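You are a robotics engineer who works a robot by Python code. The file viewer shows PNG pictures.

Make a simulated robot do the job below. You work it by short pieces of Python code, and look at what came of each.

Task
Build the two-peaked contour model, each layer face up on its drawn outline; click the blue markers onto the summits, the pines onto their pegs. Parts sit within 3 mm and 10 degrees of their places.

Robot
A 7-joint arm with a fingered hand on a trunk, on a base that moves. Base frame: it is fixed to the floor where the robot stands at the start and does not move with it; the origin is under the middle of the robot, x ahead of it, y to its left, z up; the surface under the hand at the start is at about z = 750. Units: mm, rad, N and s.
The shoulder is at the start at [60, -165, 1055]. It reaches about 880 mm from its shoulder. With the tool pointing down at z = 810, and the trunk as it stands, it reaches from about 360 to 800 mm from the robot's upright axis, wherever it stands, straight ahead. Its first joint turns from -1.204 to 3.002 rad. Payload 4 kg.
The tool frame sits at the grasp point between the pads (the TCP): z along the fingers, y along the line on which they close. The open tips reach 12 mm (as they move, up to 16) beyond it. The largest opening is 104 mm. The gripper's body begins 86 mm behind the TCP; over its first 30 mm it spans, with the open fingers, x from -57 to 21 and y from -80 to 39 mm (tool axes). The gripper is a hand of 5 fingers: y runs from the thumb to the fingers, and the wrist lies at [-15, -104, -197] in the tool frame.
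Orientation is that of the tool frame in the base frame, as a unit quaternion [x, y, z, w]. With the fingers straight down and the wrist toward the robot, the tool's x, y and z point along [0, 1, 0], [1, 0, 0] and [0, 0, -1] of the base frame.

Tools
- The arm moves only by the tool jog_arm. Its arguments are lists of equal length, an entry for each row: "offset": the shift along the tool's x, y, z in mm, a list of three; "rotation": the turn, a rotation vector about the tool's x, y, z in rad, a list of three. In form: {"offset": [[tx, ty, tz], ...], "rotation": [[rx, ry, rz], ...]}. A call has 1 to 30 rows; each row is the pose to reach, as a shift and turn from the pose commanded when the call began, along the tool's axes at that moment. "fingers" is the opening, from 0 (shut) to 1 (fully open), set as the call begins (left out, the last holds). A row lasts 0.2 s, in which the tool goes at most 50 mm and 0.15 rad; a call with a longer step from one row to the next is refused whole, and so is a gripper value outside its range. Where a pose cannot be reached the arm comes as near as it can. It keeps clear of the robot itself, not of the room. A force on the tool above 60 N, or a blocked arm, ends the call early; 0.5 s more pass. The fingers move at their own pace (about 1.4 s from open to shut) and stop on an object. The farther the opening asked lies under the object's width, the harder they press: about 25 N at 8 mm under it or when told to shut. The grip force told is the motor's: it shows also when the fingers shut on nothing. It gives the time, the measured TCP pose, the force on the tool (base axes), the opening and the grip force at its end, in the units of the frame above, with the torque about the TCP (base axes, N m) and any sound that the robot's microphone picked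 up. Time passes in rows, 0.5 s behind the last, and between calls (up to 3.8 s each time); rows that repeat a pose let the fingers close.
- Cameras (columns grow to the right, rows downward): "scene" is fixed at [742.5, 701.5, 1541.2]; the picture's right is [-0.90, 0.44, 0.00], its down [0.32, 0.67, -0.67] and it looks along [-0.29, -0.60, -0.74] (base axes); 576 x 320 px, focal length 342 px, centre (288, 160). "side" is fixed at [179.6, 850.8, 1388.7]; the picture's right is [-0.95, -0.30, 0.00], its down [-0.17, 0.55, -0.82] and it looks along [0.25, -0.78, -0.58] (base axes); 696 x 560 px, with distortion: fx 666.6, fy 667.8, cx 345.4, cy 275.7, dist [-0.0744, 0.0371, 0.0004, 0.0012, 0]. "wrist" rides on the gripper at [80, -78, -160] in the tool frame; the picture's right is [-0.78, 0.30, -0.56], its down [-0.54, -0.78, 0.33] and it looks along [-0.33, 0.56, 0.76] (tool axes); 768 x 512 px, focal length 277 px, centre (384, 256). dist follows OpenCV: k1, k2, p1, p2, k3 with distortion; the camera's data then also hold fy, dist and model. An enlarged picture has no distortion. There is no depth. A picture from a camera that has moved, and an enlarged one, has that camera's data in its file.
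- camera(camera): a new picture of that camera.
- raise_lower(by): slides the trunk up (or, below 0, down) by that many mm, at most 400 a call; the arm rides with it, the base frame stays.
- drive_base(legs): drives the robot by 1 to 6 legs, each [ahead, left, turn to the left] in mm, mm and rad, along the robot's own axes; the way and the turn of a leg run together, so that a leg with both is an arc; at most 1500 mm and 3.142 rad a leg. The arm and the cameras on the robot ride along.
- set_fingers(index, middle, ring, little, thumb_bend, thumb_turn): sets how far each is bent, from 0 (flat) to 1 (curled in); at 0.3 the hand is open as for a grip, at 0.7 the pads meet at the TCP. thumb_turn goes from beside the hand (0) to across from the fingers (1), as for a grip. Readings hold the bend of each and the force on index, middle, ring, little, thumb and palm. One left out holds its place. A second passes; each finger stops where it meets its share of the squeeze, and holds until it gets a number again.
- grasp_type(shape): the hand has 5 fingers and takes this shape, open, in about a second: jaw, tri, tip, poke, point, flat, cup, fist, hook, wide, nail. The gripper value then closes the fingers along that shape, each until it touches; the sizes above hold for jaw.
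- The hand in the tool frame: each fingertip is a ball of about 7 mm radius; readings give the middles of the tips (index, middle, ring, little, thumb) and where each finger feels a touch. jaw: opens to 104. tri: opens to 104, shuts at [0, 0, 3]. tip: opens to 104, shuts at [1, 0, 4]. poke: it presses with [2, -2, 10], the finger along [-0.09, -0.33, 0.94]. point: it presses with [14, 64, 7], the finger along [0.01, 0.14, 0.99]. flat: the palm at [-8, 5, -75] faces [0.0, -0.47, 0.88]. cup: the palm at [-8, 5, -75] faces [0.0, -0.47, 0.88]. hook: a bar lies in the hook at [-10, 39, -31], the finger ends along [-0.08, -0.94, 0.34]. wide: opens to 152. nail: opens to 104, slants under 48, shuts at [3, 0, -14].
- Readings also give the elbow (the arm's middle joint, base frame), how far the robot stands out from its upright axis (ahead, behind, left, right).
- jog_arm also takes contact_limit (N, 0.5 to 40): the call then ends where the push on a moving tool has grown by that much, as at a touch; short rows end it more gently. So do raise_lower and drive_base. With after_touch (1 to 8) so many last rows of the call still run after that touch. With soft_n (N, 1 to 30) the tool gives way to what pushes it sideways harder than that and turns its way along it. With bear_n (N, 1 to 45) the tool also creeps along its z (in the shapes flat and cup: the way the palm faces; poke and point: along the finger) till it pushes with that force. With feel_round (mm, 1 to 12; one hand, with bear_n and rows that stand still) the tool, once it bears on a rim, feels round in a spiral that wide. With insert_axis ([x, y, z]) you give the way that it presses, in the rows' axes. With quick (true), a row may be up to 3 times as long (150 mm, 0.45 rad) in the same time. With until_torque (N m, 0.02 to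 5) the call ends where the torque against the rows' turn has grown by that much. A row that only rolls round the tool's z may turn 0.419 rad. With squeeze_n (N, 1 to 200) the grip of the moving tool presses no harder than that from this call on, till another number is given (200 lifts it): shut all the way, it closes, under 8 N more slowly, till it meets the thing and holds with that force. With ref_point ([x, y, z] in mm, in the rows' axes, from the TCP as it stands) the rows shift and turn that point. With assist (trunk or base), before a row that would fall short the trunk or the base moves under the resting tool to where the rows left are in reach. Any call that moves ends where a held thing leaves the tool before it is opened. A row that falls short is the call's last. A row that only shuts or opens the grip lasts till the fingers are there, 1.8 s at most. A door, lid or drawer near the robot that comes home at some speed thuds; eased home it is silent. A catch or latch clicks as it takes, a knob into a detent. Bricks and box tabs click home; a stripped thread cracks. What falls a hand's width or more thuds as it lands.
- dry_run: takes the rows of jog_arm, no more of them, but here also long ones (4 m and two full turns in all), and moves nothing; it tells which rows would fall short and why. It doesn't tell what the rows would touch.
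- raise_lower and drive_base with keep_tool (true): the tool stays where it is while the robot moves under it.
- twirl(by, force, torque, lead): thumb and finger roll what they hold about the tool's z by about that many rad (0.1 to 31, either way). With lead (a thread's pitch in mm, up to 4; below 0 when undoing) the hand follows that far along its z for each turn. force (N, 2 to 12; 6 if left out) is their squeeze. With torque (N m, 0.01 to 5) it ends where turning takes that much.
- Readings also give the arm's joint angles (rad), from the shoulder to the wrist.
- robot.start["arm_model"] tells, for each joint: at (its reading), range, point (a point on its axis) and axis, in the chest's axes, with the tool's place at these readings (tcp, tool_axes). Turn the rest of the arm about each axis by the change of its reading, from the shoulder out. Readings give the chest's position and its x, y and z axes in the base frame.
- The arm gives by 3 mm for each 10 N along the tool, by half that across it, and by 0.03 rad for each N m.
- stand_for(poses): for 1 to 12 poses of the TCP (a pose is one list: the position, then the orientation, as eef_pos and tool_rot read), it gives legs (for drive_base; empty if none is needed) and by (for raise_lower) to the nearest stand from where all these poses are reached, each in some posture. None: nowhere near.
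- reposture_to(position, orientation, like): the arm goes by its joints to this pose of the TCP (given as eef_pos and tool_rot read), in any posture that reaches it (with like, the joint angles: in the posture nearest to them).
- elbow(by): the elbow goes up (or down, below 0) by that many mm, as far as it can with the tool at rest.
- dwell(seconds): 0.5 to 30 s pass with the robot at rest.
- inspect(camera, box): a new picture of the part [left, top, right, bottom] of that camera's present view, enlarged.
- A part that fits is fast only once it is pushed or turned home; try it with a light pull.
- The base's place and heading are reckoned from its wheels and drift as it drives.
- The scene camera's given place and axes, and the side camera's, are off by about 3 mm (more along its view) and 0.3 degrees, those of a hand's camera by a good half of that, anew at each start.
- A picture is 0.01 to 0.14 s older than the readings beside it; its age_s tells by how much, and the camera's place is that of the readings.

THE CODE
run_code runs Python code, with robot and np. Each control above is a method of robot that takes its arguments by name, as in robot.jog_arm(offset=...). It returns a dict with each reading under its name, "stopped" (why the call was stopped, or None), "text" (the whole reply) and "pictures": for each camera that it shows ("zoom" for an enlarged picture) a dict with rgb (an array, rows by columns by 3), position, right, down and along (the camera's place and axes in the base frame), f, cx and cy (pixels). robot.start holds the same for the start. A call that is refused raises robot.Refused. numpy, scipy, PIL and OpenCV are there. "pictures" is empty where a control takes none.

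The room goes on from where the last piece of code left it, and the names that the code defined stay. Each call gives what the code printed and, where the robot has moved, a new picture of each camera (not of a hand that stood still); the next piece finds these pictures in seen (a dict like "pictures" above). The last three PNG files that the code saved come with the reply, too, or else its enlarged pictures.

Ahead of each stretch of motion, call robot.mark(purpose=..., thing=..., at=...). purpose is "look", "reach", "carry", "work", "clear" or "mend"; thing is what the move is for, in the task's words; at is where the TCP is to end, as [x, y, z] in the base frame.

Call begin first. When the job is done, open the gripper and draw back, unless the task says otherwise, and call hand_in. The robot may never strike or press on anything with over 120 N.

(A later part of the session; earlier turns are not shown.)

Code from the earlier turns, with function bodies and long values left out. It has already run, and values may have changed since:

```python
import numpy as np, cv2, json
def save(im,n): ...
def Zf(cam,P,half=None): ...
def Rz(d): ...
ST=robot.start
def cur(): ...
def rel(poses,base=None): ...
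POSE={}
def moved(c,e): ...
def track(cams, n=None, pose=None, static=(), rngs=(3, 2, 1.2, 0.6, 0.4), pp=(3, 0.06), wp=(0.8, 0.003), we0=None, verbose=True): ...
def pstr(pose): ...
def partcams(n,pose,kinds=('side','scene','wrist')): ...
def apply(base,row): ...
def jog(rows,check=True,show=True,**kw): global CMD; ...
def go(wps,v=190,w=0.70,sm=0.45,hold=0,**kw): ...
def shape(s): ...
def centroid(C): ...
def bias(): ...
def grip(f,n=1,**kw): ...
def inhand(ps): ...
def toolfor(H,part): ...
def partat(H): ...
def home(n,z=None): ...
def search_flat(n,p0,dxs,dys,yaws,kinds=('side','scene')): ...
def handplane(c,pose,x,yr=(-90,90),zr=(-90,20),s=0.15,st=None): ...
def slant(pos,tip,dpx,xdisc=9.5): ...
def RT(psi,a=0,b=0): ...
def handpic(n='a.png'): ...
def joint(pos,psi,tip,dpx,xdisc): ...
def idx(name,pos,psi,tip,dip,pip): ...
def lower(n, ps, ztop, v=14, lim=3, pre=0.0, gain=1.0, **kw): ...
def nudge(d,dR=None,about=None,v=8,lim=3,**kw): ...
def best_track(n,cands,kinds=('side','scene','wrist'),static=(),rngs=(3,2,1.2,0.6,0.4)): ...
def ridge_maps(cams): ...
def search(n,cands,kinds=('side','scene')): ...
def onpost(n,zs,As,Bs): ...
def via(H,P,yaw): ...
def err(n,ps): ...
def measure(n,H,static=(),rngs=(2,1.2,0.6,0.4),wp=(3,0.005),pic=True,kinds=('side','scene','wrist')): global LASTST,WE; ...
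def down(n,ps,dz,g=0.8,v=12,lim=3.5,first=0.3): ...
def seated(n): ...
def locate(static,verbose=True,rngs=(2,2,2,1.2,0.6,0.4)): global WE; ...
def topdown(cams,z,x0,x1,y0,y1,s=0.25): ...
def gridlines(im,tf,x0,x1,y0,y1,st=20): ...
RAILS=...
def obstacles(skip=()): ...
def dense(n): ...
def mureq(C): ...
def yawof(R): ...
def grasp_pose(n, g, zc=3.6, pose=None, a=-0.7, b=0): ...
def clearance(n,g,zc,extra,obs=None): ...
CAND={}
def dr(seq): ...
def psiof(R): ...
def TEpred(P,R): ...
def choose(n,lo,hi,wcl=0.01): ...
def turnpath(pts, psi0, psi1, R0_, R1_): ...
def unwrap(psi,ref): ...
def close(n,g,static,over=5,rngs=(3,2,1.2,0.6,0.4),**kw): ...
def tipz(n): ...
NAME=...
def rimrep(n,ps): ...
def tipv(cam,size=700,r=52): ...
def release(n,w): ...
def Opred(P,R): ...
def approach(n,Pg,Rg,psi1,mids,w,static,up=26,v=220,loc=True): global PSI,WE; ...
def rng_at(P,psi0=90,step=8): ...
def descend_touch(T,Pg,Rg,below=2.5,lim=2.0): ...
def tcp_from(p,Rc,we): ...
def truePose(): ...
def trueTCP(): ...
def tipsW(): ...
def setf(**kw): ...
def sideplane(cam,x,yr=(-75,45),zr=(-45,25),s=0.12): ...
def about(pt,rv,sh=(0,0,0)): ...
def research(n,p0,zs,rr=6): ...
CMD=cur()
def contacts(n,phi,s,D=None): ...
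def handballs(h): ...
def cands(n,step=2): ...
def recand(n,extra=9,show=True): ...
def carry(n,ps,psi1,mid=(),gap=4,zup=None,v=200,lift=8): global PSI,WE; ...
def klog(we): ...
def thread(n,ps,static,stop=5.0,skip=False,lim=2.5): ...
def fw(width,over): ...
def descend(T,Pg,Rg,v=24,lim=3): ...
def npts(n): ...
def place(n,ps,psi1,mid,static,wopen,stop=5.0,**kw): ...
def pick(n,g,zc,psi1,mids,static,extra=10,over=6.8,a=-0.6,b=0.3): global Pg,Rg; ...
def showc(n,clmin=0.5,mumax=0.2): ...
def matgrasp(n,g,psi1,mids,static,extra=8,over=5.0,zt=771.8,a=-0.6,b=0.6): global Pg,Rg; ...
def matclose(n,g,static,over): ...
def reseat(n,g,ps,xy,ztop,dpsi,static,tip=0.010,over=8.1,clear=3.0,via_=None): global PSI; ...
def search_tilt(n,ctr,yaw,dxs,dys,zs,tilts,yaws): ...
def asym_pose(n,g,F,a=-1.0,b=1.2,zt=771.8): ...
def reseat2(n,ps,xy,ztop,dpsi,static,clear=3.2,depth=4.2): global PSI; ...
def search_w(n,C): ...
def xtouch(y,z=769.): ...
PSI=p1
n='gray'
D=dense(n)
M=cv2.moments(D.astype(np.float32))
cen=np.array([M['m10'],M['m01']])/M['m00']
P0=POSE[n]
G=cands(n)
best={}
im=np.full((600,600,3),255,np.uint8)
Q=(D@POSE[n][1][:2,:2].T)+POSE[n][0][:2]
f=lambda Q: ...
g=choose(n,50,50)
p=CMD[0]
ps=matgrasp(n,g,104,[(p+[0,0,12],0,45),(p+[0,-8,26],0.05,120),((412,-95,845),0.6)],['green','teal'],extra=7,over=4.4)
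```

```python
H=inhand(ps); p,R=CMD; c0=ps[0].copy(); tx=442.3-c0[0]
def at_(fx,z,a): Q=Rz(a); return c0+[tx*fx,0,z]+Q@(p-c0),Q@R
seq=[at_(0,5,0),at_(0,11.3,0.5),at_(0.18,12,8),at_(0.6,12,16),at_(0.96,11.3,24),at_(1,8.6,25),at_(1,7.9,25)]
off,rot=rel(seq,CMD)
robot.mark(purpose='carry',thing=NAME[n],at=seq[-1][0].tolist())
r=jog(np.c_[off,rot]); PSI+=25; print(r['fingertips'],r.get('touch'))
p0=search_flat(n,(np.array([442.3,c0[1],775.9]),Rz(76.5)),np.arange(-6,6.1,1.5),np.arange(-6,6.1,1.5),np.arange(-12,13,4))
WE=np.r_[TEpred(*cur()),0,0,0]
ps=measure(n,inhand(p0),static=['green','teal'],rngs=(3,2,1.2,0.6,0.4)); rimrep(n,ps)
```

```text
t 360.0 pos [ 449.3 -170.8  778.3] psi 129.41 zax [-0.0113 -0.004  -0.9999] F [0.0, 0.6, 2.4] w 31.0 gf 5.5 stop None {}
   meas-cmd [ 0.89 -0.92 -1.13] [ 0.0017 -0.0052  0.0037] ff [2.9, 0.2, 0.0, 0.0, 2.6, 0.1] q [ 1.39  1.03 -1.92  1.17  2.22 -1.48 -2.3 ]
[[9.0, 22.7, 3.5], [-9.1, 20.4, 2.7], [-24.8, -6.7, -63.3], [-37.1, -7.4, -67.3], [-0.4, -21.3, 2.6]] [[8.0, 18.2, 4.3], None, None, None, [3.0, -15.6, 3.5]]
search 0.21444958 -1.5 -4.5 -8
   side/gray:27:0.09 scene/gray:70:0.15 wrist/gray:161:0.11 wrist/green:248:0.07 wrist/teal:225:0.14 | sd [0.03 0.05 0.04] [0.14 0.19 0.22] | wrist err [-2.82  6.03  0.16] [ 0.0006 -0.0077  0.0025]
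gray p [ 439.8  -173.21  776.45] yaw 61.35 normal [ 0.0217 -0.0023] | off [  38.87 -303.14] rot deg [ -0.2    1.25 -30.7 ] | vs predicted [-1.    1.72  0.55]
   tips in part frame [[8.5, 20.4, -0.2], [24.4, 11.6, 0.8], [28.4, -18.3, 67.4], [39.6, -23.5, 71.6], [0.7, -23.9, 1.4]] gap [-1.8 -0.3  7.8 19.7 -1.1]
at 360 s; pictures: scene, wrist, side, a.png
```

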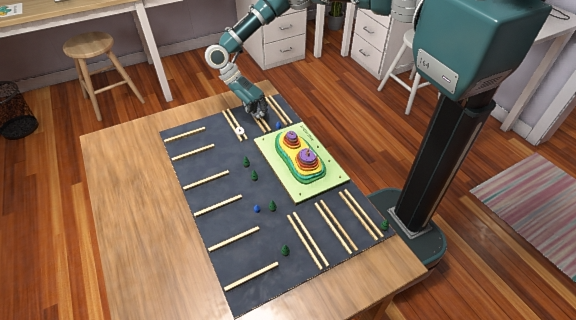

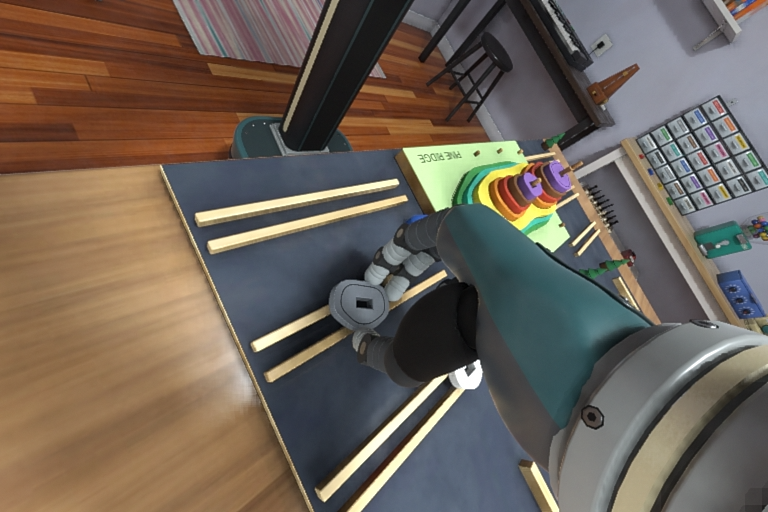

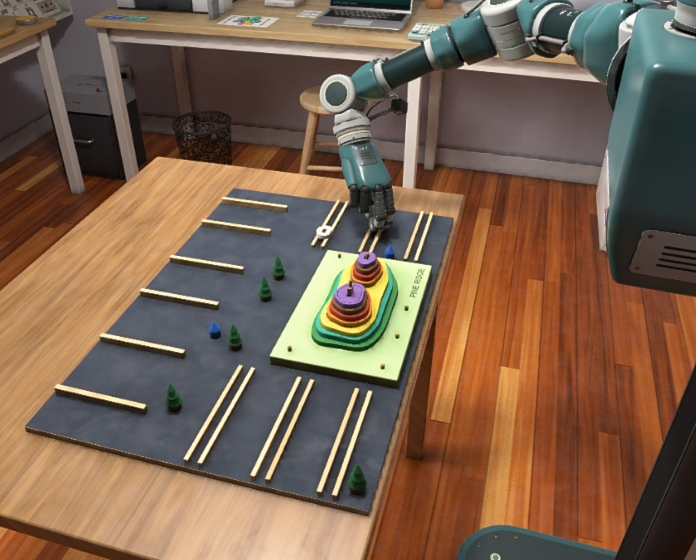

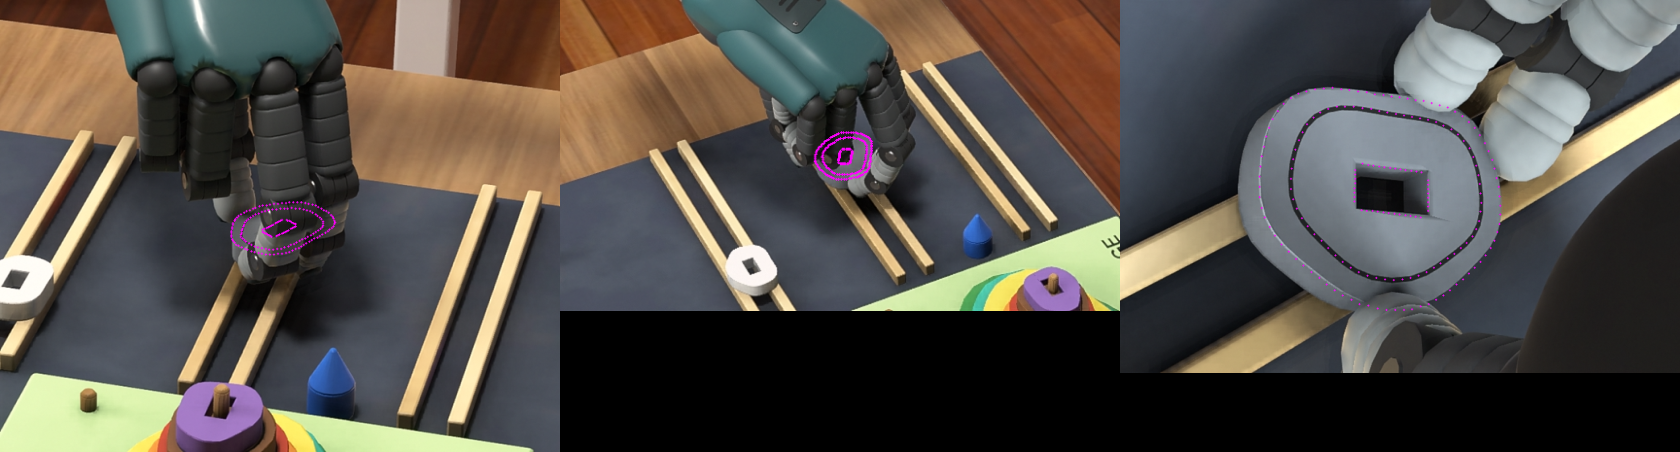

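```python
POSE[n]=(np.r_[ps[0][:2],775.9],Rz(yawof(ps[1]))); recand(n,extra=9,show=False)
for g_ in CAND[n]:
    if 84<=g_['phi']<=140 and g_['mu']<0.17: print(g_['phi'],g_['s'],'w %.1f mu %.2f dy %.1f n %.0f %.0f %.0f'%(g_['w'],g_['mu'],g_['dy'],g_['ni'],g_['nm'],g_['nt']),g_['cl'][0])
c=moved(Zf('wrist',POSE[n][0],120),WE); im,f=topdown([c],767.9,405,480,-215,-130,0.125)
for a,b in RAILS[8:10]:
    for o in(-3,3): cv2.polylines(im,[f(np.array([a,b])+[o,0]).astype(np.int32)],False,(255,0,255),1)
save(im,'a.png')
```

```text
84 3.0 w 32.8 mu 0.07 dy -0.9 n -8 12 7 -1.8
84 4.0 w 32.6 mu 0.16 dy -0.5 n -8 15 12 -2.0
84 5.0 w 32.3 mu 0.16 dy -0.1 n -2 20 9 -2.0
84 6.0 w 32.0 mu 0.12 dy 0.4 n -11 24 10 -2.0
86 2.0 w 32.9 mu 0.07 dy -0.8 n -6 14 8 -1.3
86 3.0 w 32.7 mu 0.12 dy -0.5 n -1 11 9 -1.6
86 4.0 w 32.5 mu 0.10 dy -0.2 n -5 14 6 -1.8
86 5.0 w 32.3 mu 0.11 dy 0.2 n -4 16 8 -1.9
88 -1.0 w 33.0 mu 0.06 dy -0.9 n -8 2 -3 0.1
88 0.0 w 33.1 mu 0.02 dy -0.8 n -6 4 -0 -0.2
88 1.0 w 33.0 mu 0.11 dy -0.6 n 1 6 6 -0.6
88 2.0 w 32.9 mu 0.08 dy -0.5 n -3 9 6 -0.9
88 3.0 w 32.7 mu 0.13 dy -0.1 n -2 17 4 -1.2
88 4.0 w 32.5 mu 0.12 dy 0.1 n -1 15 6 -1.5
88 5.0 w 32.3 mu 0.14 dy 0.5 n -2 18 10 -1.8
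90 -5.0 w 32.4 mu 0.15 dy -1.0 n -14 -1 -5 -0.1
90 -4.0 w 32.6 mu 0.13 dy -0.8 n -10 -5 -7 0.4
90 -3.0 w 32.9 mu 0.10 dy -0.7 n -7 0 -9 0.8
90 -2.0 w 33.0 mu 0.04 dy -0.6 n -3 4 -5 1.0
90 -1.0 w 33.1 mu 0.02 dy -0.4 n -3 6 -2 0.6
90 0.0 w 33.0 mu 0.01 dy -0.3 n -6 3 4 0.2
90 1.0 w 33.0 mu 0.06 dy -0.1 n -3 8 3 -0.1
90 2.0 w 32.8 mu 0.04 dy 0.0 n -4 7 1 -0.5
90 3.0 w 32.7 mu 0.08 dy 0.2 n -4 13 4 -0.9
90 5.0 w 32.2 mu 0.14 dy 0.8 n -2 18 11 -1.5
92 -6.0 w 32.2 mu 0.15 dy -0.7 n -12 -4 -8 -0.1
92 -5.0 w 32.4 mu 0.13 dy -0.5 n -11 3 -11 0.3
92 -4.0 w 32.7 mu 0.16 dy -0.3 n -12 2 -12 0.8
92 -3.0 w 32.9 mu 0.13 dy -0.1 n -7 -3 -7 1.2
92 -2.0 w 33.1 mu 0.04 dy -0.0 n -4 4 -5 1.6
92 -1.0 w 33.1 mu 0.05 dy 0.1 n -1 6 1 1.1
92 0.0 w 33.0 mu 0.07 dy 0.2 n 1 8 0 0.7
92 1.0 w 33.0 mu 0.03 dy 0.4 n -2 5 -1 0.4
92 2.0 w 32.9 mu 0.08 dy 0.5 n 1 11 1 -0.0
92 3.0 w 32.7 mu 0.07 dy 0.7 n -1 9 4 -0.4
92 4.0 w 32.5 mu 0.15 dy 0.9 n -2 17 9 -0.8
94 -4.0 w 32.8 mu 0.10 dy 0.1 n -9 2 -9 1.2
94 -3.0 w 33.0 mu 0.08 dy 0.4 n -10 4 -7 1.7
94 -2.0 w 33.1 mu 0.04 dy 0.5 n -4 1 -1 2.1
94 -1.0 w 33.1 mu 0.01 dy 0.6 n -0 6 -3 1.7
94 0.0 w 33.1 mu 0.08 dy 0.7 n 0 8 4 1.3
94 1.0 w 33.0 mu 0.06 dy 0.9 n 3 8 -2 0.9
94 2.0 w 32.9 mu 0.08 dy 1.0 n 0 7 1 0.5
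96 -5.0 w 32.7 mu 0.14 dy 0.4 n -9 4 -11 1.1
96 -4.0 w 32.9 mu 0.11 dy 0.6 n -6 3 -9 1.6
96 -3.0 w 33.0 mu 0.06 dy 0.8 n -7 4 -4 2.0
98 -5.0 w 32.8 mu 0.14 dy 0.8 n -11 2 -11 1.5
110 -7.0 w 33.2 mu 0.16 dy 0.9 n -26 19 -12 2.8
120 -7.0 w 34.4 mu 0.16 dy 0.3 n -33 28 -12 4.3
128 -6.0 w 35.4 mu 0.13 dy 0.2 n -31 23 -10 5.1
130 -6.0 w 35.5 mu 0.14 dy -0.1 n -31 27 -10 5.2
130 -5.0 w 35.8 mu 0.15 dy 0.9 n -28 26 -11 5.2
132 -5.0 w 35.9 mu 0.15 dy 0.6 n -28 28 -11 5.2
136 -5.0 w 36.3 mu 0.15 dy -0.2 n -28 31 -8 5.1
136 -4.0 w 36.4 mu 0.16 dy 0.9 n -25 33 -9 5.0
138 -5.0 w 36.5 mu 0.16 dy -0.6 n -28 26 -11 5.0
138 -4.0 w 36.6 mu 0.16 dy 0.5 n -26 33 -9 4.9
140 -5.0 w 36.6 mu 0.15 dy -0.9 n -31 25 -11 4.9
at 360 s; pictures: a.png
```

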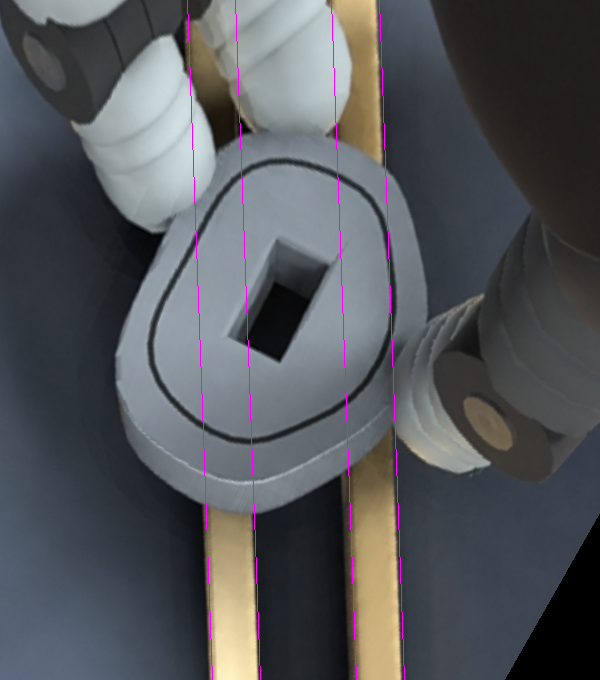

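```python
g=[g_ for g_ in CAND[n] if g_['phi']==94 and g_['s']==-2][0]
Pg,Rg=grasp_pose(n,g,3.6,a=-0.6,b=0.3)
robot.mark(purpose='reach',thing=NAME[n],at=Pg.tolist())
p=CMD[0]; hov=Pg-Opred(Pg,Rg)+[0,0,8]; p1=unwrap(psiof(Rg),155); print(p,hov,p1,PSI)
r=go(turnpath([(p+[0,0,0.8],0.0,2.5),(p+[0,0,6],0.08,18),(hov+[0,0,1.5],0.9,30),(hov,1,12)],PSI,p1,CMD[1],Rg),w=0.55,sm=0.3,fingers=fw(g['w']+11,0)); PSI=p1
WE=np.r_[TEpred(*cur()),0,0,0]
ps=measure(n,inhand(POSE[n]),static=['green','teal'],rngs=(3,2,1.2,0.6,0.4)); POSE[n]=(np.r_[ps[0][:2],775.9],Rz(yawof(ps[1])))
Pg,Rg=grasp_pose(n,g,3.6,a=-0.6,b=0.3); locate([n,'green','teal'])
T=trueTCP(); print('to go',Pg-T); rimrep(n,POSE[n])
if abs(yawof(ps[1])-61.35)<3 and np.abs(Pg-T+[0,0,8]).max()<3.5:
    r=descend(T,Pg,Rg,v=16,lim=2.5)
    locate([n,'green','teal']); T=trueTCP(); print('left',Pg-T); rimrep(n,POSE[n])
    if not r['stopped'] and np.abs(Pg-T).max()<1.8:
        ps=close(n,g,['green','teal'],over=6.5); print(ST.get('touch'))
```

```text
[ 448.41345853 -169.87539363  779.43304962] [ 441.508231   -178.38192064  782.9567339 ] 155.34822845601366 129.1364892473718
t 363.4 pos [ 441.4 -177.1  782.4] psi 155.5 zax [-0.0138  0.003  -0.9999] F [-0.1, -0.7, 0.5] w 42.2 gf 0.0 stop None {}
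   meas-cmd [-0.11  1.28 -0.56] [0.0034 0.0021 0.0027] ff [0.1, 0.0, 0.0, 0.0, 0.0, 0.1] q [ 1.44  0.97 -1.98  1.18  2.06 -1.62 -2.6 ]
   side/gray:143:0.04 scene/gray:97:0.11 wrist/gray:159:0.08 wrist/green:12:0.04 wrist/teal:16:0.18 | sd [0.02 0.06 0.04] [0.06 0.09 0.15] | wrist err [-2.4   6.52 -0.38] [-0.0056 -0.0043  0.0061]
gray p [ 438.8  -175.74  775.88] yaw 55.49 normal [0.0008 0.001 ] | off [  38.03 -305.7 ] rot deg [-7.000e-02  3.000e-02 -3.655e+01] | vs predicted [-1.   -2.53 -0.02]
   wrist/gray:157:0.06 wrist/green:12:0.03 wrist/teal:9:0.08 | sd [3. 3. 3.] [3.44 3.44 3.44] | wrist err [-3.    5.61 -1.1 ] [-0.0003 -0.0049  0.0017]
   TCP error by wrist camera [-2.4   5.49 -1.32] 178
to go [-1.45058734 -0.84106292 -7.26579463]
   tips in part frame [[-13.8, 23.7, 3.5], [3.0, 28.5, 3.4], [25.8, -4.4, 63.0], [36.7, -3.4, 69.3], [4.3, -30.4, 3.6]] gap [ 2.3  6.2 -1.2  9.4  5.7]
at 363 s; pictures: scene, wrist, side, a.png
```

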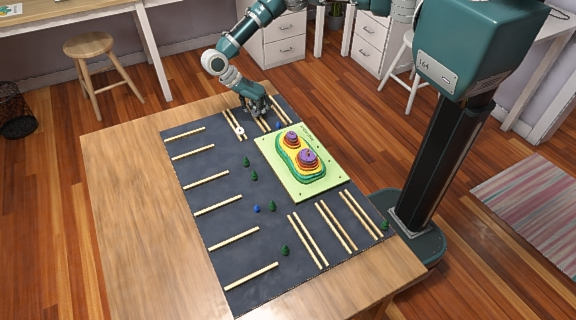

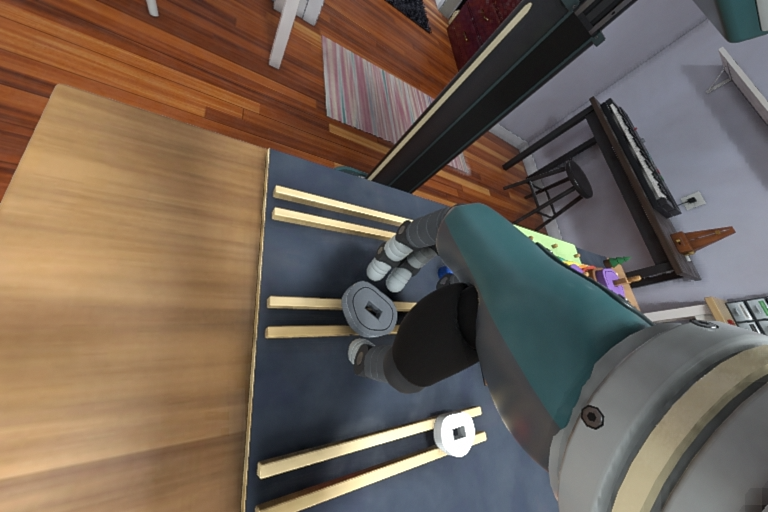

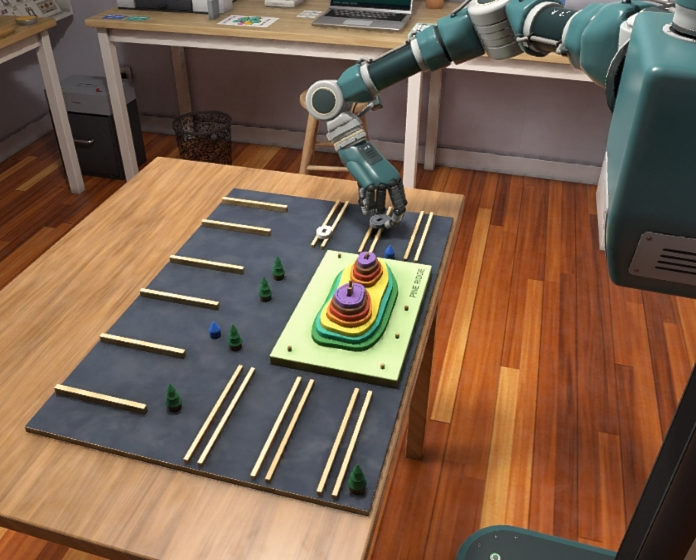

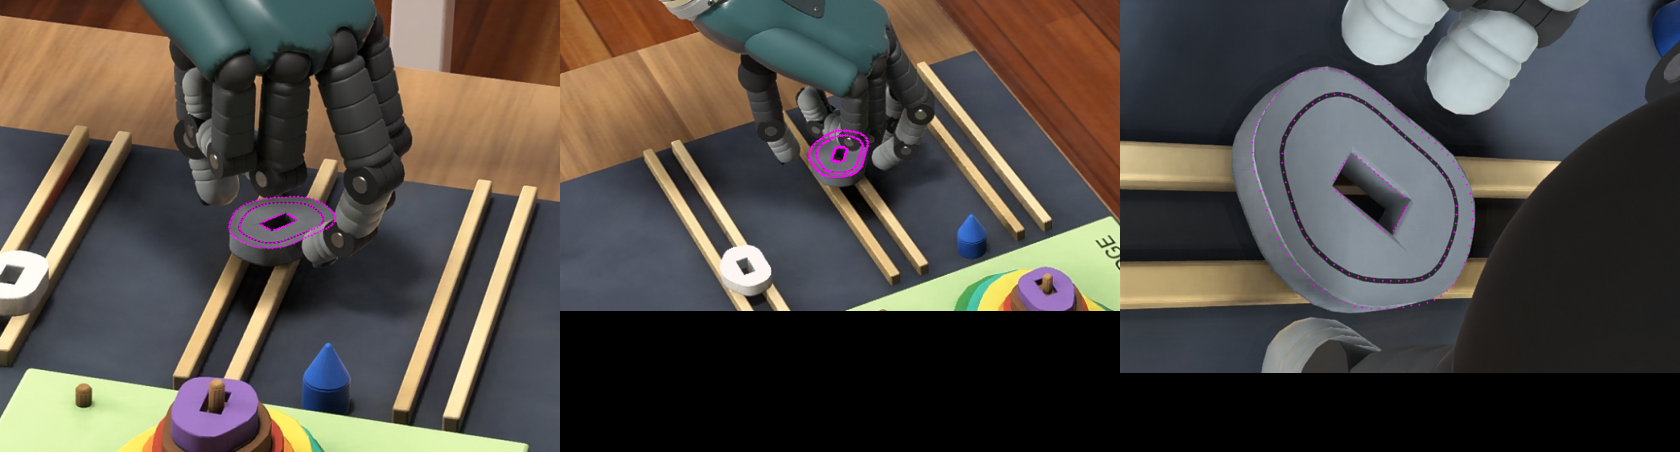

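```python
pp=(np.r_[POSE[n][0][:2]+[0.9,0],775.9],Rz(61.3))
Pg,Rg=grasp_pose(n,g,3.5,pose=pp,a=-0.6,b=0.3); print(Pg-T)
r=descend(T,Pg,Rg,v=16,lim=2.5)
locate([n,'green','teal']); T=trueTCP(); print('left',Pg-T); rimrep(n,POSE[n])
if not r['stopped'] and np.abs(Pg-T).max()<1.9:
    grip(fw(g['w'],6.6),2)
    p0=search_flat(n,pp,np.arange(-3,3.1,1.5),np.arange(-3,3.1,1.5),np.arange(-9,10,3))
    ps=measure(n,inhand(p0),static=['green','teal'],rngs=(3,2,1.2,0.6,0.4)); rimrep(n,ps); print(ST.get('touch'))
```

```text
[-0.33608082 -0.86419826 -7.16579463]
t 364.7 pos [ 441.7 -180.2  775.1] psi 155.5 zax [-0.0138  0.003  -0.9999] F [-0.5, -0.4, 0.4] w 42.2 gf 0.0 stop None {}
   meas-cmd [ 0.53 -0.95 -0.69] [0.0031 0.0005 0.0054] ff [0.0, 0.1, 0.0, 0.1, 0.0, 0.1] q [ 1.43  0.96 -1.98  1.17  2.06 -1.62 -2.61]
   wrist/gray:152:0.05 wrist/green:36:0.03 wrist/teal:6:0.19 | sd [3. 3. 3.] [3.44 3.44 3.44] | wrist err [-3.8   5.53  1.64] [ 0.0015 -0.0019 -0.0004]
   TCP error by wrist camera [-3.45  5.78  1.72] 194
left [-0.12447808 -0.00633015 -0.49724571]
   tips in part frame [[-14.6, 23.4, -3.2], [2.2, 28.2, -3.2], [24.9, -4.9, 56.4], [35.7, -3.9, 62.7], [3.5, -30.7, -3.1]] gap [ 2.2  5.9 -2.1  8.5  5.9]
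t 366.3 pos [ 441.7 -180.   774.9] psi 155.5 zax [-0.0138  0.003  -0.9999] F [0.6, -0.4, -0.5] w 27.3 gf 11.8 stop None {}
   meas-cmd [ 0.53 -0.75 -0.89] [0.0031 0.0005 0.0054] ff [8.0, 5.9, 0.0, 0.0, 14.2, 0.1] q [ 1.42  0.96 -1.98  1.17  2.06 -1.62 -2.61]
   tips [[9.0, 21.5, 4.6], [-9.2, 22.2, 3.8], [-24.9, -7.1, -60.9], [-35.2, -6.5, -66.8], [-0.6, -22.1, 3.3]]
search 0.2599455 0.0 -1.5 -3
   side/gray:117:0.04 scene/gray:54:0.10 wrist/gray:137:0.06 wrist/green:36:0.04 wrist/teal:15:0.27 | sd [0.02 0.07 0.05] [0.08 0.11 0.17] | wrist err [-5.32  4.79  2.2 ] [ 0.0033 -0.0123 -0.0003]
gray p [ 439.78 -176.42  776.15] yaw 59.48 normal [-0.0178 -0.0086] | off [  39.16 -306.3 ] rot deg [  0.77  -0.85 -32.56] | vs predicted [0.08 0.82 0.25]
   tips in part frame [[-12.6, 19.6, -3.6], [5.4, 22.1, -3.0], [24.9, -6.2, 61.1], [35.1, -4.7, 66.9], [1.4, -22.8, -3.0]] gap [-2.  -0.3 -1.6  8.  -2.1]
[[8.1, 16.7, 4.1], [-7.6, 16.3, 3.0], None, None, [-0.5, -16.6, 2.2]]
at 366 s; pictures: scene, wrist, side, a.png
```

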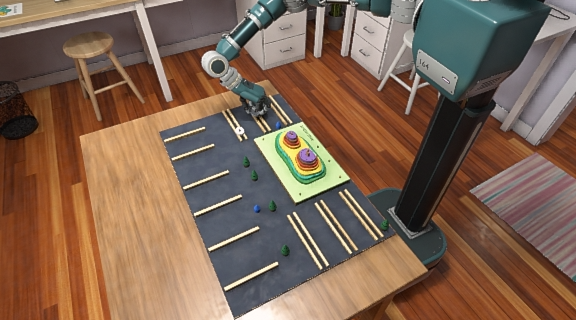

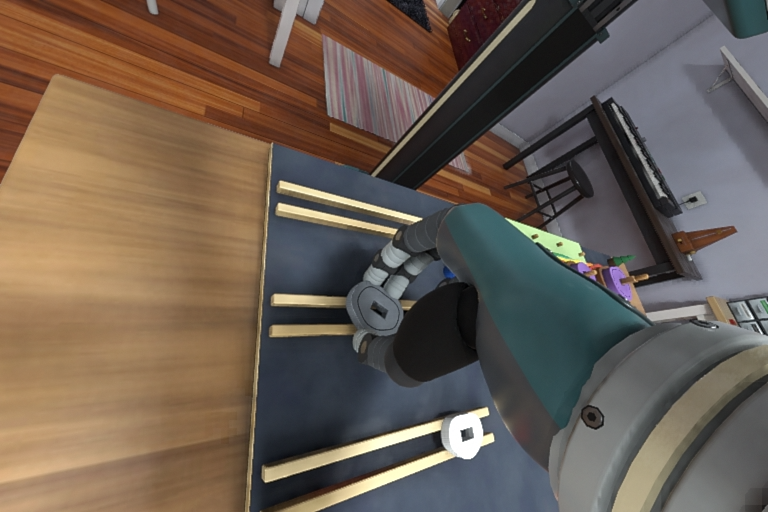

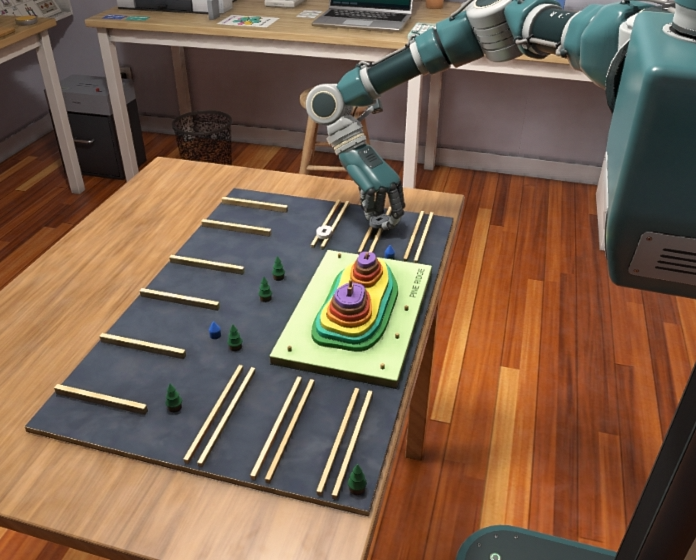

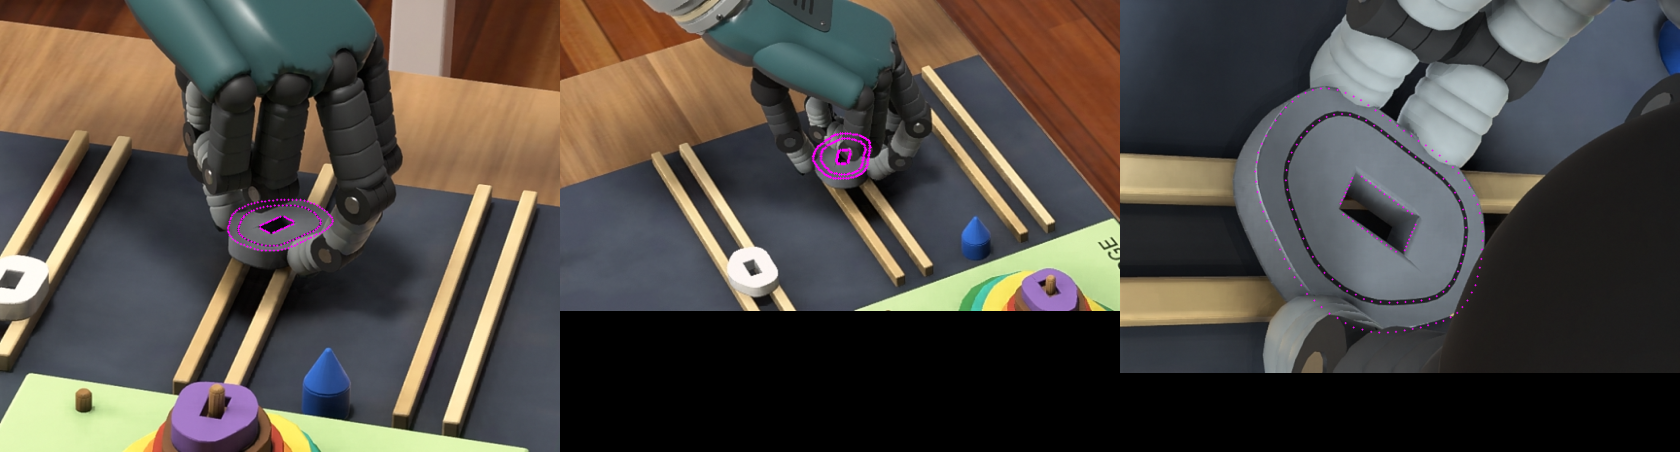

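```python
ps,ok=place(n,ps,188,[((432,-60,866),0.5)],['yel','puL','brL','redL','orL','brS','redS'],g['w']+9,stop=4.5); print(ok)
```

```text
t 369.6 pos [402.3 125.1 865.1] psi -172.14 zax [-0.009  -0.0134 -0.9999] F [-1.1, -0.1, 0.0] w 27.5 gf 6.8 stop None {}
   meas-cmd [-0.81 -1.11 -2.25] [ 0.0002 -0.0034 -0.0005] ff [4.7, 2.1, 0.0, 0.1, 7.0, 0.0] q [ 1.58  0.49 -1.89  1.67  2.09 -1.63 -2.17]
   side/gray:50:0.09 scene/gray:66:0.10 wrist/gray:534:0.06 wrist/yel:148:0.06 wrist/puL:562:0.06 wrist/brL:176:0.33 wrist/redL:332:0.15 wrist/orL:380:0.20 wrist/brS:101:0.20 wrist/redS:190:0.16 | sd [0.02 0.01 0.02] [0.08 0.08 0.11] | wrist err [-3.58  3.17  0.62] [ 0.0008 -0.0023  0.002 ]
gray p [400.89 128.65 865.9 ] yaw 90.55 normal [-0.0013  0.0207] | off [ 0.14 -1.46] rot deg [-1.18 -0.09 -1.49] | vs predicted [ 1.43 -0.41 -0.06]
   tips in part frame [[-13.2, 20.0, -3.5], [4.7, 23.0, -2.5], [23.9, -1.1, 67.3], [34.9, -0.6, 73.1], [1.0, -23.5, -1.6]] gap [-1.5  0.6 -3.5  7.4 -1.5]
t 371.4 pos [402.  125.8 855.5] psi -170.59 zax [-0.0135  0.0088 -0.9999] F [0.3, 1.1, -0.1] w 27.1 gf 6.1 stop None {}
   meas-cmd [-1.05 -1.73 -0.88] [ 0.0021 -0.0003  0.0003] ff [3.9, 2.1, 0.0, 0.1, 5.9, 0.0] q [ 1.55  0.49 -1.88  1.66  2.07 -1.62 -2.21]
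    [[7.8, 16.1, 4.0], [-8.0, 15.0, 2.7], None, None, [-0.1, -17.6, 3.6]]
   side/gray:59:0.06 scene/gray:66:0.08 wrist/gray:577:0.06 wrist/yel:151:0.05 wrist/puL:457:0.04 wrist/brL:175:0.33 wrist/redL:334:0.13 wrist/orL:369:0.22 wrist/brS:103:0.19 wrist/redS:163:0.15 | sd [0.01 0.01 0.02] [0.07 0.07 0.09] | wrist err [-3.9   4.41  0.53] [ 0.0017 -0.0026  0.0013]
gray p [400.53 129.34 855.98] yaw 92.37 normal [-0.0045 -0.0198] | off [-0.19 -0.45] rot deg [ 1.13 -0.26  0.33] | vs predicted [-0.23 -0.61  1.  ]
t 373.4 pos [403.4 126.8 843.3] psi -170.51 zax [-0.0147 -0.0112 -0.9998] F [-1.1, 0.8, -0.2] w 27.1 gf 5.8 stop None {}
   meas-cmd [ 0.17 -1.21 -1.51] [-0.002  -0.0027  0.0066] ff [3.8, 2.0, 0.0, 0.0, 5.9, 0.1] q [ 1.53  0.48 -1.9   1.64  2.05 -1.62 -2.21]
    [[7.5, 15.7, 4.0], [-7.3, 14.8, 2.7], None, None, [0.5, -17.3, 2.9]]
   side/gray:27:0.07 scene/gray:46:0.06 wrist/gray:521:0.05 wrist/yel:133:0.04 wrist/puL:340:0.08 wrist/brL:109:0.32 wrist/redL:330:0.10 wrist/orL:288:0.17 wrist/brS:91:0.23 wrist/redS:185:0.07 | sd [0.02 0.01 0.02] [0.08 0.08 0.11] | wrist err [-5.31  4.74  0.27] [-0.0031 -0.0037  0.0026]
gray p [400.98 129.77 843.97] yaw 92.20 normal [-0.005  -0.0063] | off [ 0.26 -0.13] rot deg [ 0.36 -0.29  0.16] | vs predicted [ 0.26 -0.05 -0.42]
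   tips in part frame [[-12.6, 19.9, -3.7], [4.7, 23.0, -2.6], [25.8, -1.6, 66.4], [37.0, -1.2, 71.9], [1.0, -23.4, -2.0]] gap [-1.7  0.7 -1.6  9.5 -1.5]
t 375.2 pos [403.5 126.7 843.5] psi -170.51 zax [-0.0147 -0.0112 -0.9998] F [0.4, 0.5, -0.3] w 41.2 gf 0.1 stop None {}
   meas-cmd [ 0.27 -1.31 -1.31] [-0.002  -0.0027  0.0066] ff [0.0, 0.0, 0.1, 0.0, 0.0, 0.1] q [ 1.53  0.48 -1.9   1.64  2.05 -1.62 -2.21]
   tips [[9.3, 28.2, 4.6], [-9.1, 28.2, 3.6], [-25.7, -7.1, -55.5], [-37.3, -7.0, -62.9], [1.1, -28.6, 3.4]]
   side/gray:38:0.06 scene/gray:55:0.08 | sd [0.03 0.06 0.06] [0.16 0.21 0.39] | wrist err [0. 0. 0.] [0. 0. 0.]
seated? gray dz -0.14 off [ 0.17 -0.65] rot [ 0.07  0.14 -0.47]
True
at 375 s; pictures: scene, wrist, side, b.png, a.png, c.png
```

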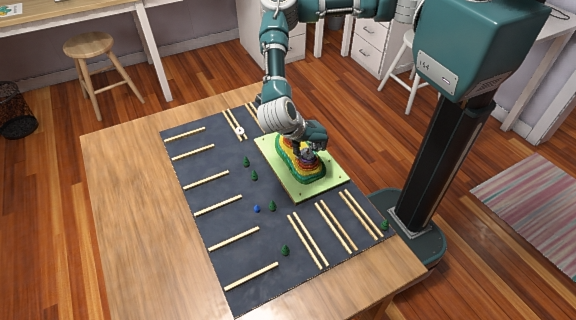

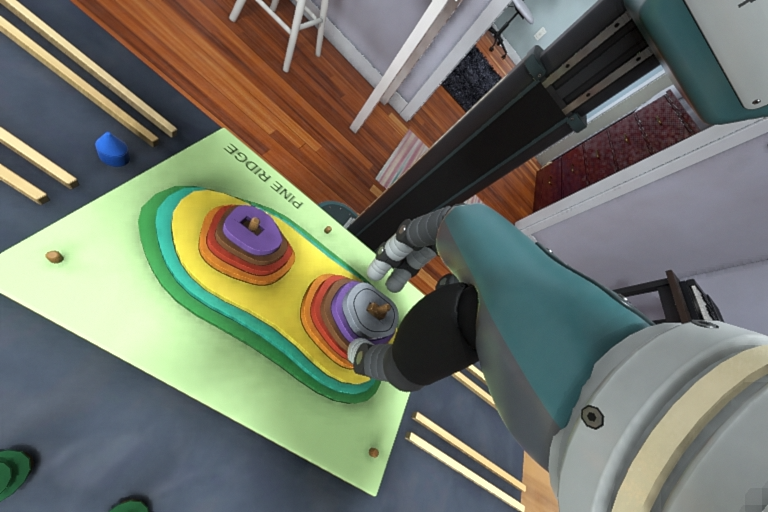

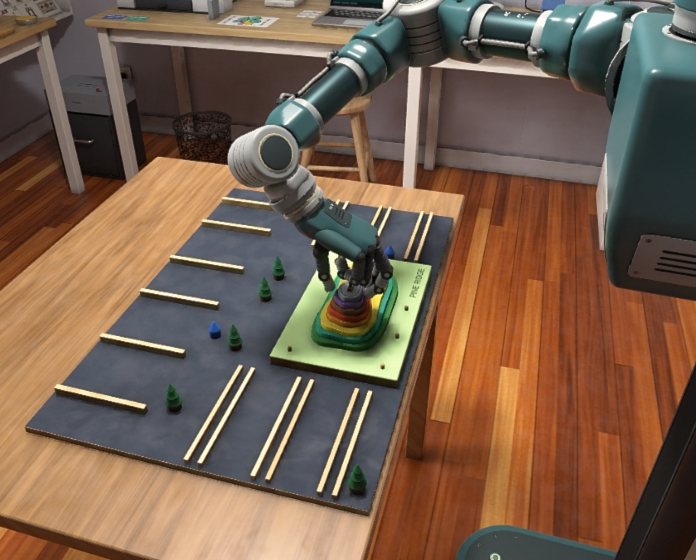

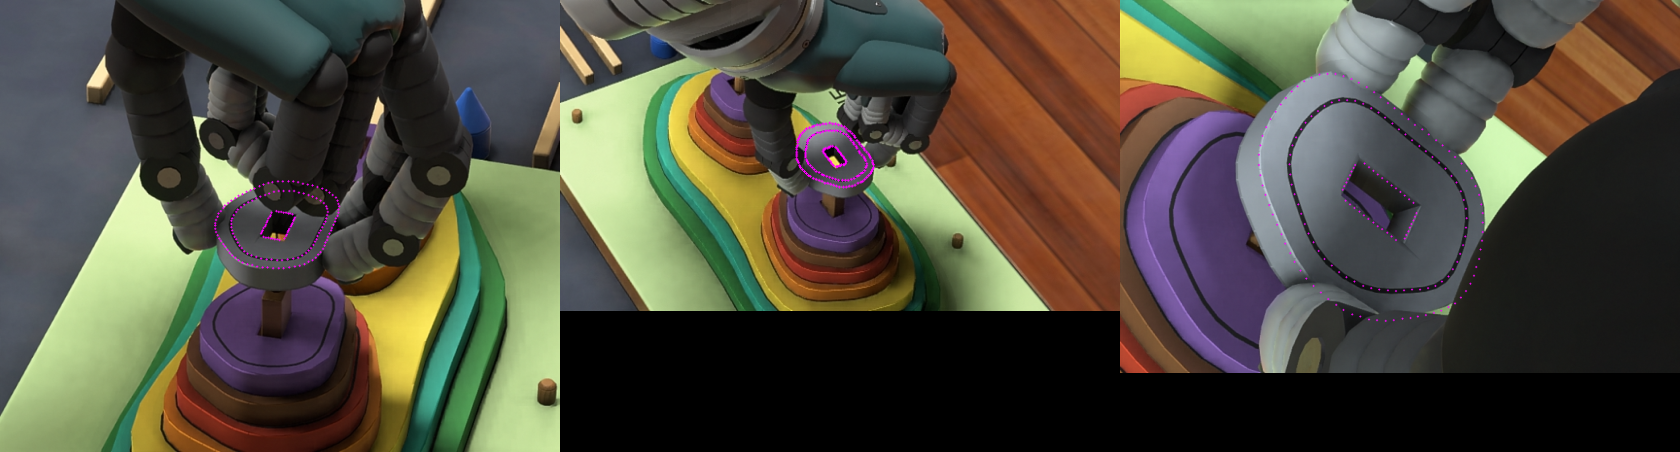

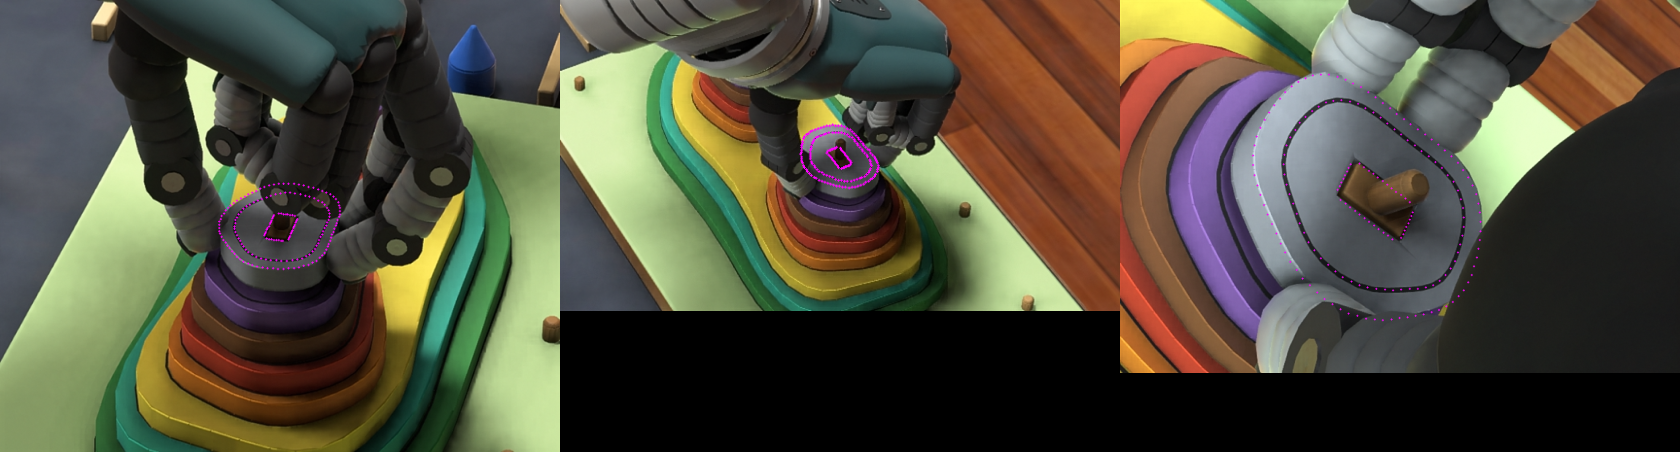

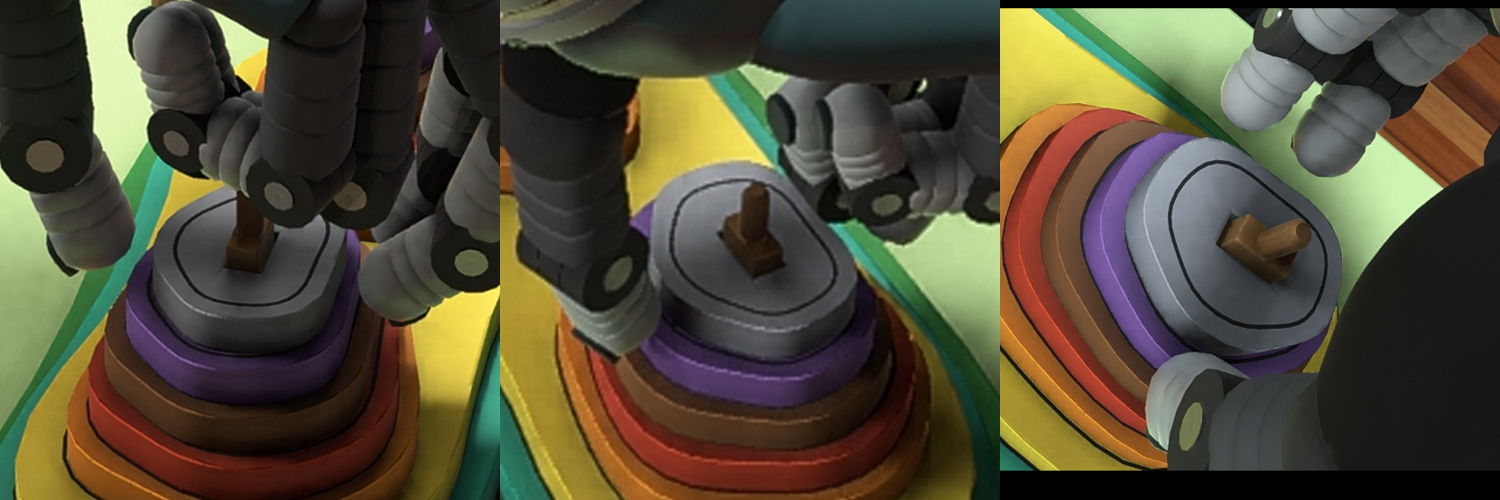

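```python
n='white'
ps_,_,_=track(partcams(n,POSE[n],('side','scene')),n,POSE[n]); print(pstr(ps_))
recand(n,show=False); showc(n,clmin=0.0,mumax=0.12)
g=choose(n,86,94); p=CMD[0]
ps=pick(n,g,4.0,182,[(p+[0,0,12],0,45),(p+[4,-6,28],0.1,120),((478,-15,856),0.6)],['green','teal','yel'],extra=10,over=6.2)
```

```text
scene/white:80:0.15 | sd [0.58 2.12 2.01] [0.4  0.93 0.68] | wrist err [0. 0. 0.] [0. 0. 0.]
p [ 523.01 -108.99  775.34] yaw 92.33 normal [0.0087 0.0158]
   phi 74 pick 166 place 166 s 4.0 w 25.4 mu 0.05 dy -0.8 normals -18 26 7 0.1 rail
   phi 84 pick 176 place 176 s 1.0 w 25.8 mu 0.02 dy -0.9 normals -3 4 0 2.1 rail
   phi 88 pick 180 place 180 s 0.0 w 25.8 mu 0.02 dy -0.3 normals -9 8 -0 2.2 rail
   phi 96 pick 188 place 188 s -2.0 w 25.7 mu 0.01 dy 0.9 normals -12 11 -1 2.2 rail
   phi 106 pick 198 place 198 s -5.0 w 25.2 mu 0.04 dy 0.4 normals -28 20 -6 -0.0 rail
   phi 264 pick -4 place -4 s 1.0 w 24.3 mu 0.03 dy 0.2 normals -22 27 5 0.0 rail
   phi 274 pick 6 place 6 s 1.0 w 24.3 mu 0.06 dy 0.4 normals -22 23 -3 0.3 rail
white {'phi': 88.0, 's': 0.0, 'dy': -0.32, 'mu': 0.02, 'w': 25.8, 'yc': -0.15, 'nt': -0.04, 'ni': -9.27, 'nm': 7.82, 'cl': (np.float64(2.2), np.str_('rail'))}
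t 378.1 pos [ 525.3 -111.2  797.3] psi -179.84 zax [-0.0042 -0.0042 -1.    ] F [-0.2, 0.3, -0.3] w 33.1 gf 0.0 stop None {}
   meas-cmd [ 0.52 -0.17 -0.57] [ 0.001  -0.0062  0.0026] ff [0.0, 0.1, 0.0, 0.0, 0.0, 0.1] q [ 1.44  0.63 -1.95  0.93  1.93 -1.77 -2.89]
   wrist/white:99:0.06 | sd [3. 3. 3.] [3.44 3.44 3.44] | wrist err [-1.93  4.96 -2.56] [0.0005 0.0195 0.0035]
   TCP error by wrist camera [-5.31  4.76 -0.95] 99
   to go [ -1.41   1.89 -23.14] [[9.0, 23.5, 3.8], [-9.3, 24.5, 5.0], [-24.9, -7.3, -54.2], [-35.7, -7.6, -62.1], [-0.6, -25.6, 2.5]]
t 379.8 pos [ 523.6 -110.2  774.5] psi 179.83 zax [-0.0142 -0.0085 -0.9999] F [0.1, -1.0, -0.6] w 33.1 gf 0.0 stop None {}
   meas-cmd [ 0.22 -1.06 -0.24] [ 0.0017  0.0004 -0.0001] ff [0.1, 0.1, 0.0, 0.0, 0.1, 0.1] q [ 1.39  0.6  -1.94  0.88  1.92 -1.75 -2.9 ]
   wrist/white:101:0.07 | sd [3. 3. 3.] [3.44 3.44 3.44] | wrist err [-5.22  2.82 -1.99] [0.0127 0.0059 0.005 ]
   TCP error by wrist camera [-6.55  4.43 -0.5 ] 101
left [-0.47085208 -0.78998274 -0.09822407]
   tips in part frame [[-7.4, 23.2, -3.7], [10.9, 23.5, -5.0], [25.7, -9.5, 53.7], [36.6, -10.3, 61.6], [0.4, -26.3, -3.0]] gap [ 3.8  4.7  4.4 14.7  5.7]
t 381.1 pos [ 523.6 -110.1  774.8] psi 179.83 zax [-0.0142 -0.0085 -0.9999] F [0.9, 0.1, 2.4] w 20.1 gf 9.4 stop None {}
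   meas-cmd [ 0.22 -0.96  0.06] [ 0.0017  0.0004 -0.0001] ff [6.5, 3.4, 0.0, 0.0, 12.5, 0.1] q [ 1.39  0.6  -1.94  0.88  1.92 -1.75 -2.9 ]
   tips [[9.0, 18.4, 3.5], [-8.9, 13.3, 3.1], [-24.7, -7.3, -61.2], [-35.4, -8.2, -66.7], [-0.3, -14.7, 1.9]]
   side/white:34:0.05 scene/white:40:0.10 wrist/white:84:0.07 | sd [0.03 0.11 0.06] [0.31 0.38 0.36] | wrist err [-5.29  4.28  0.51] [-0.0003  0.0019  0.0005]
white p [ 521.76 -111.26  777.18] yaw 82.56 normal [-0.0344 -0.0368] | off [ 121.28 -240.91] rot deg [ 2.27 -1.79 -9.51] | vs predicted [-1.37 -2.81  1.24]
   tips in part frame [[-7.9, 17.5, -3.6], [10.5, 14.8, -4.2], [32.0, -6.2, 58.3], [43.0, -5.9, 63.3], [5.6, -14.1, -3.9]] gap [-1.8 -3.8  9.1 19.8 -5.3]
[[8.9, 12.2, 2.5], [-7.7, 10.1, 3.1], None, None, [0.1, -13.7, 3.3]]
at 381 s; pictures: scene, wrist, side, a.png
```

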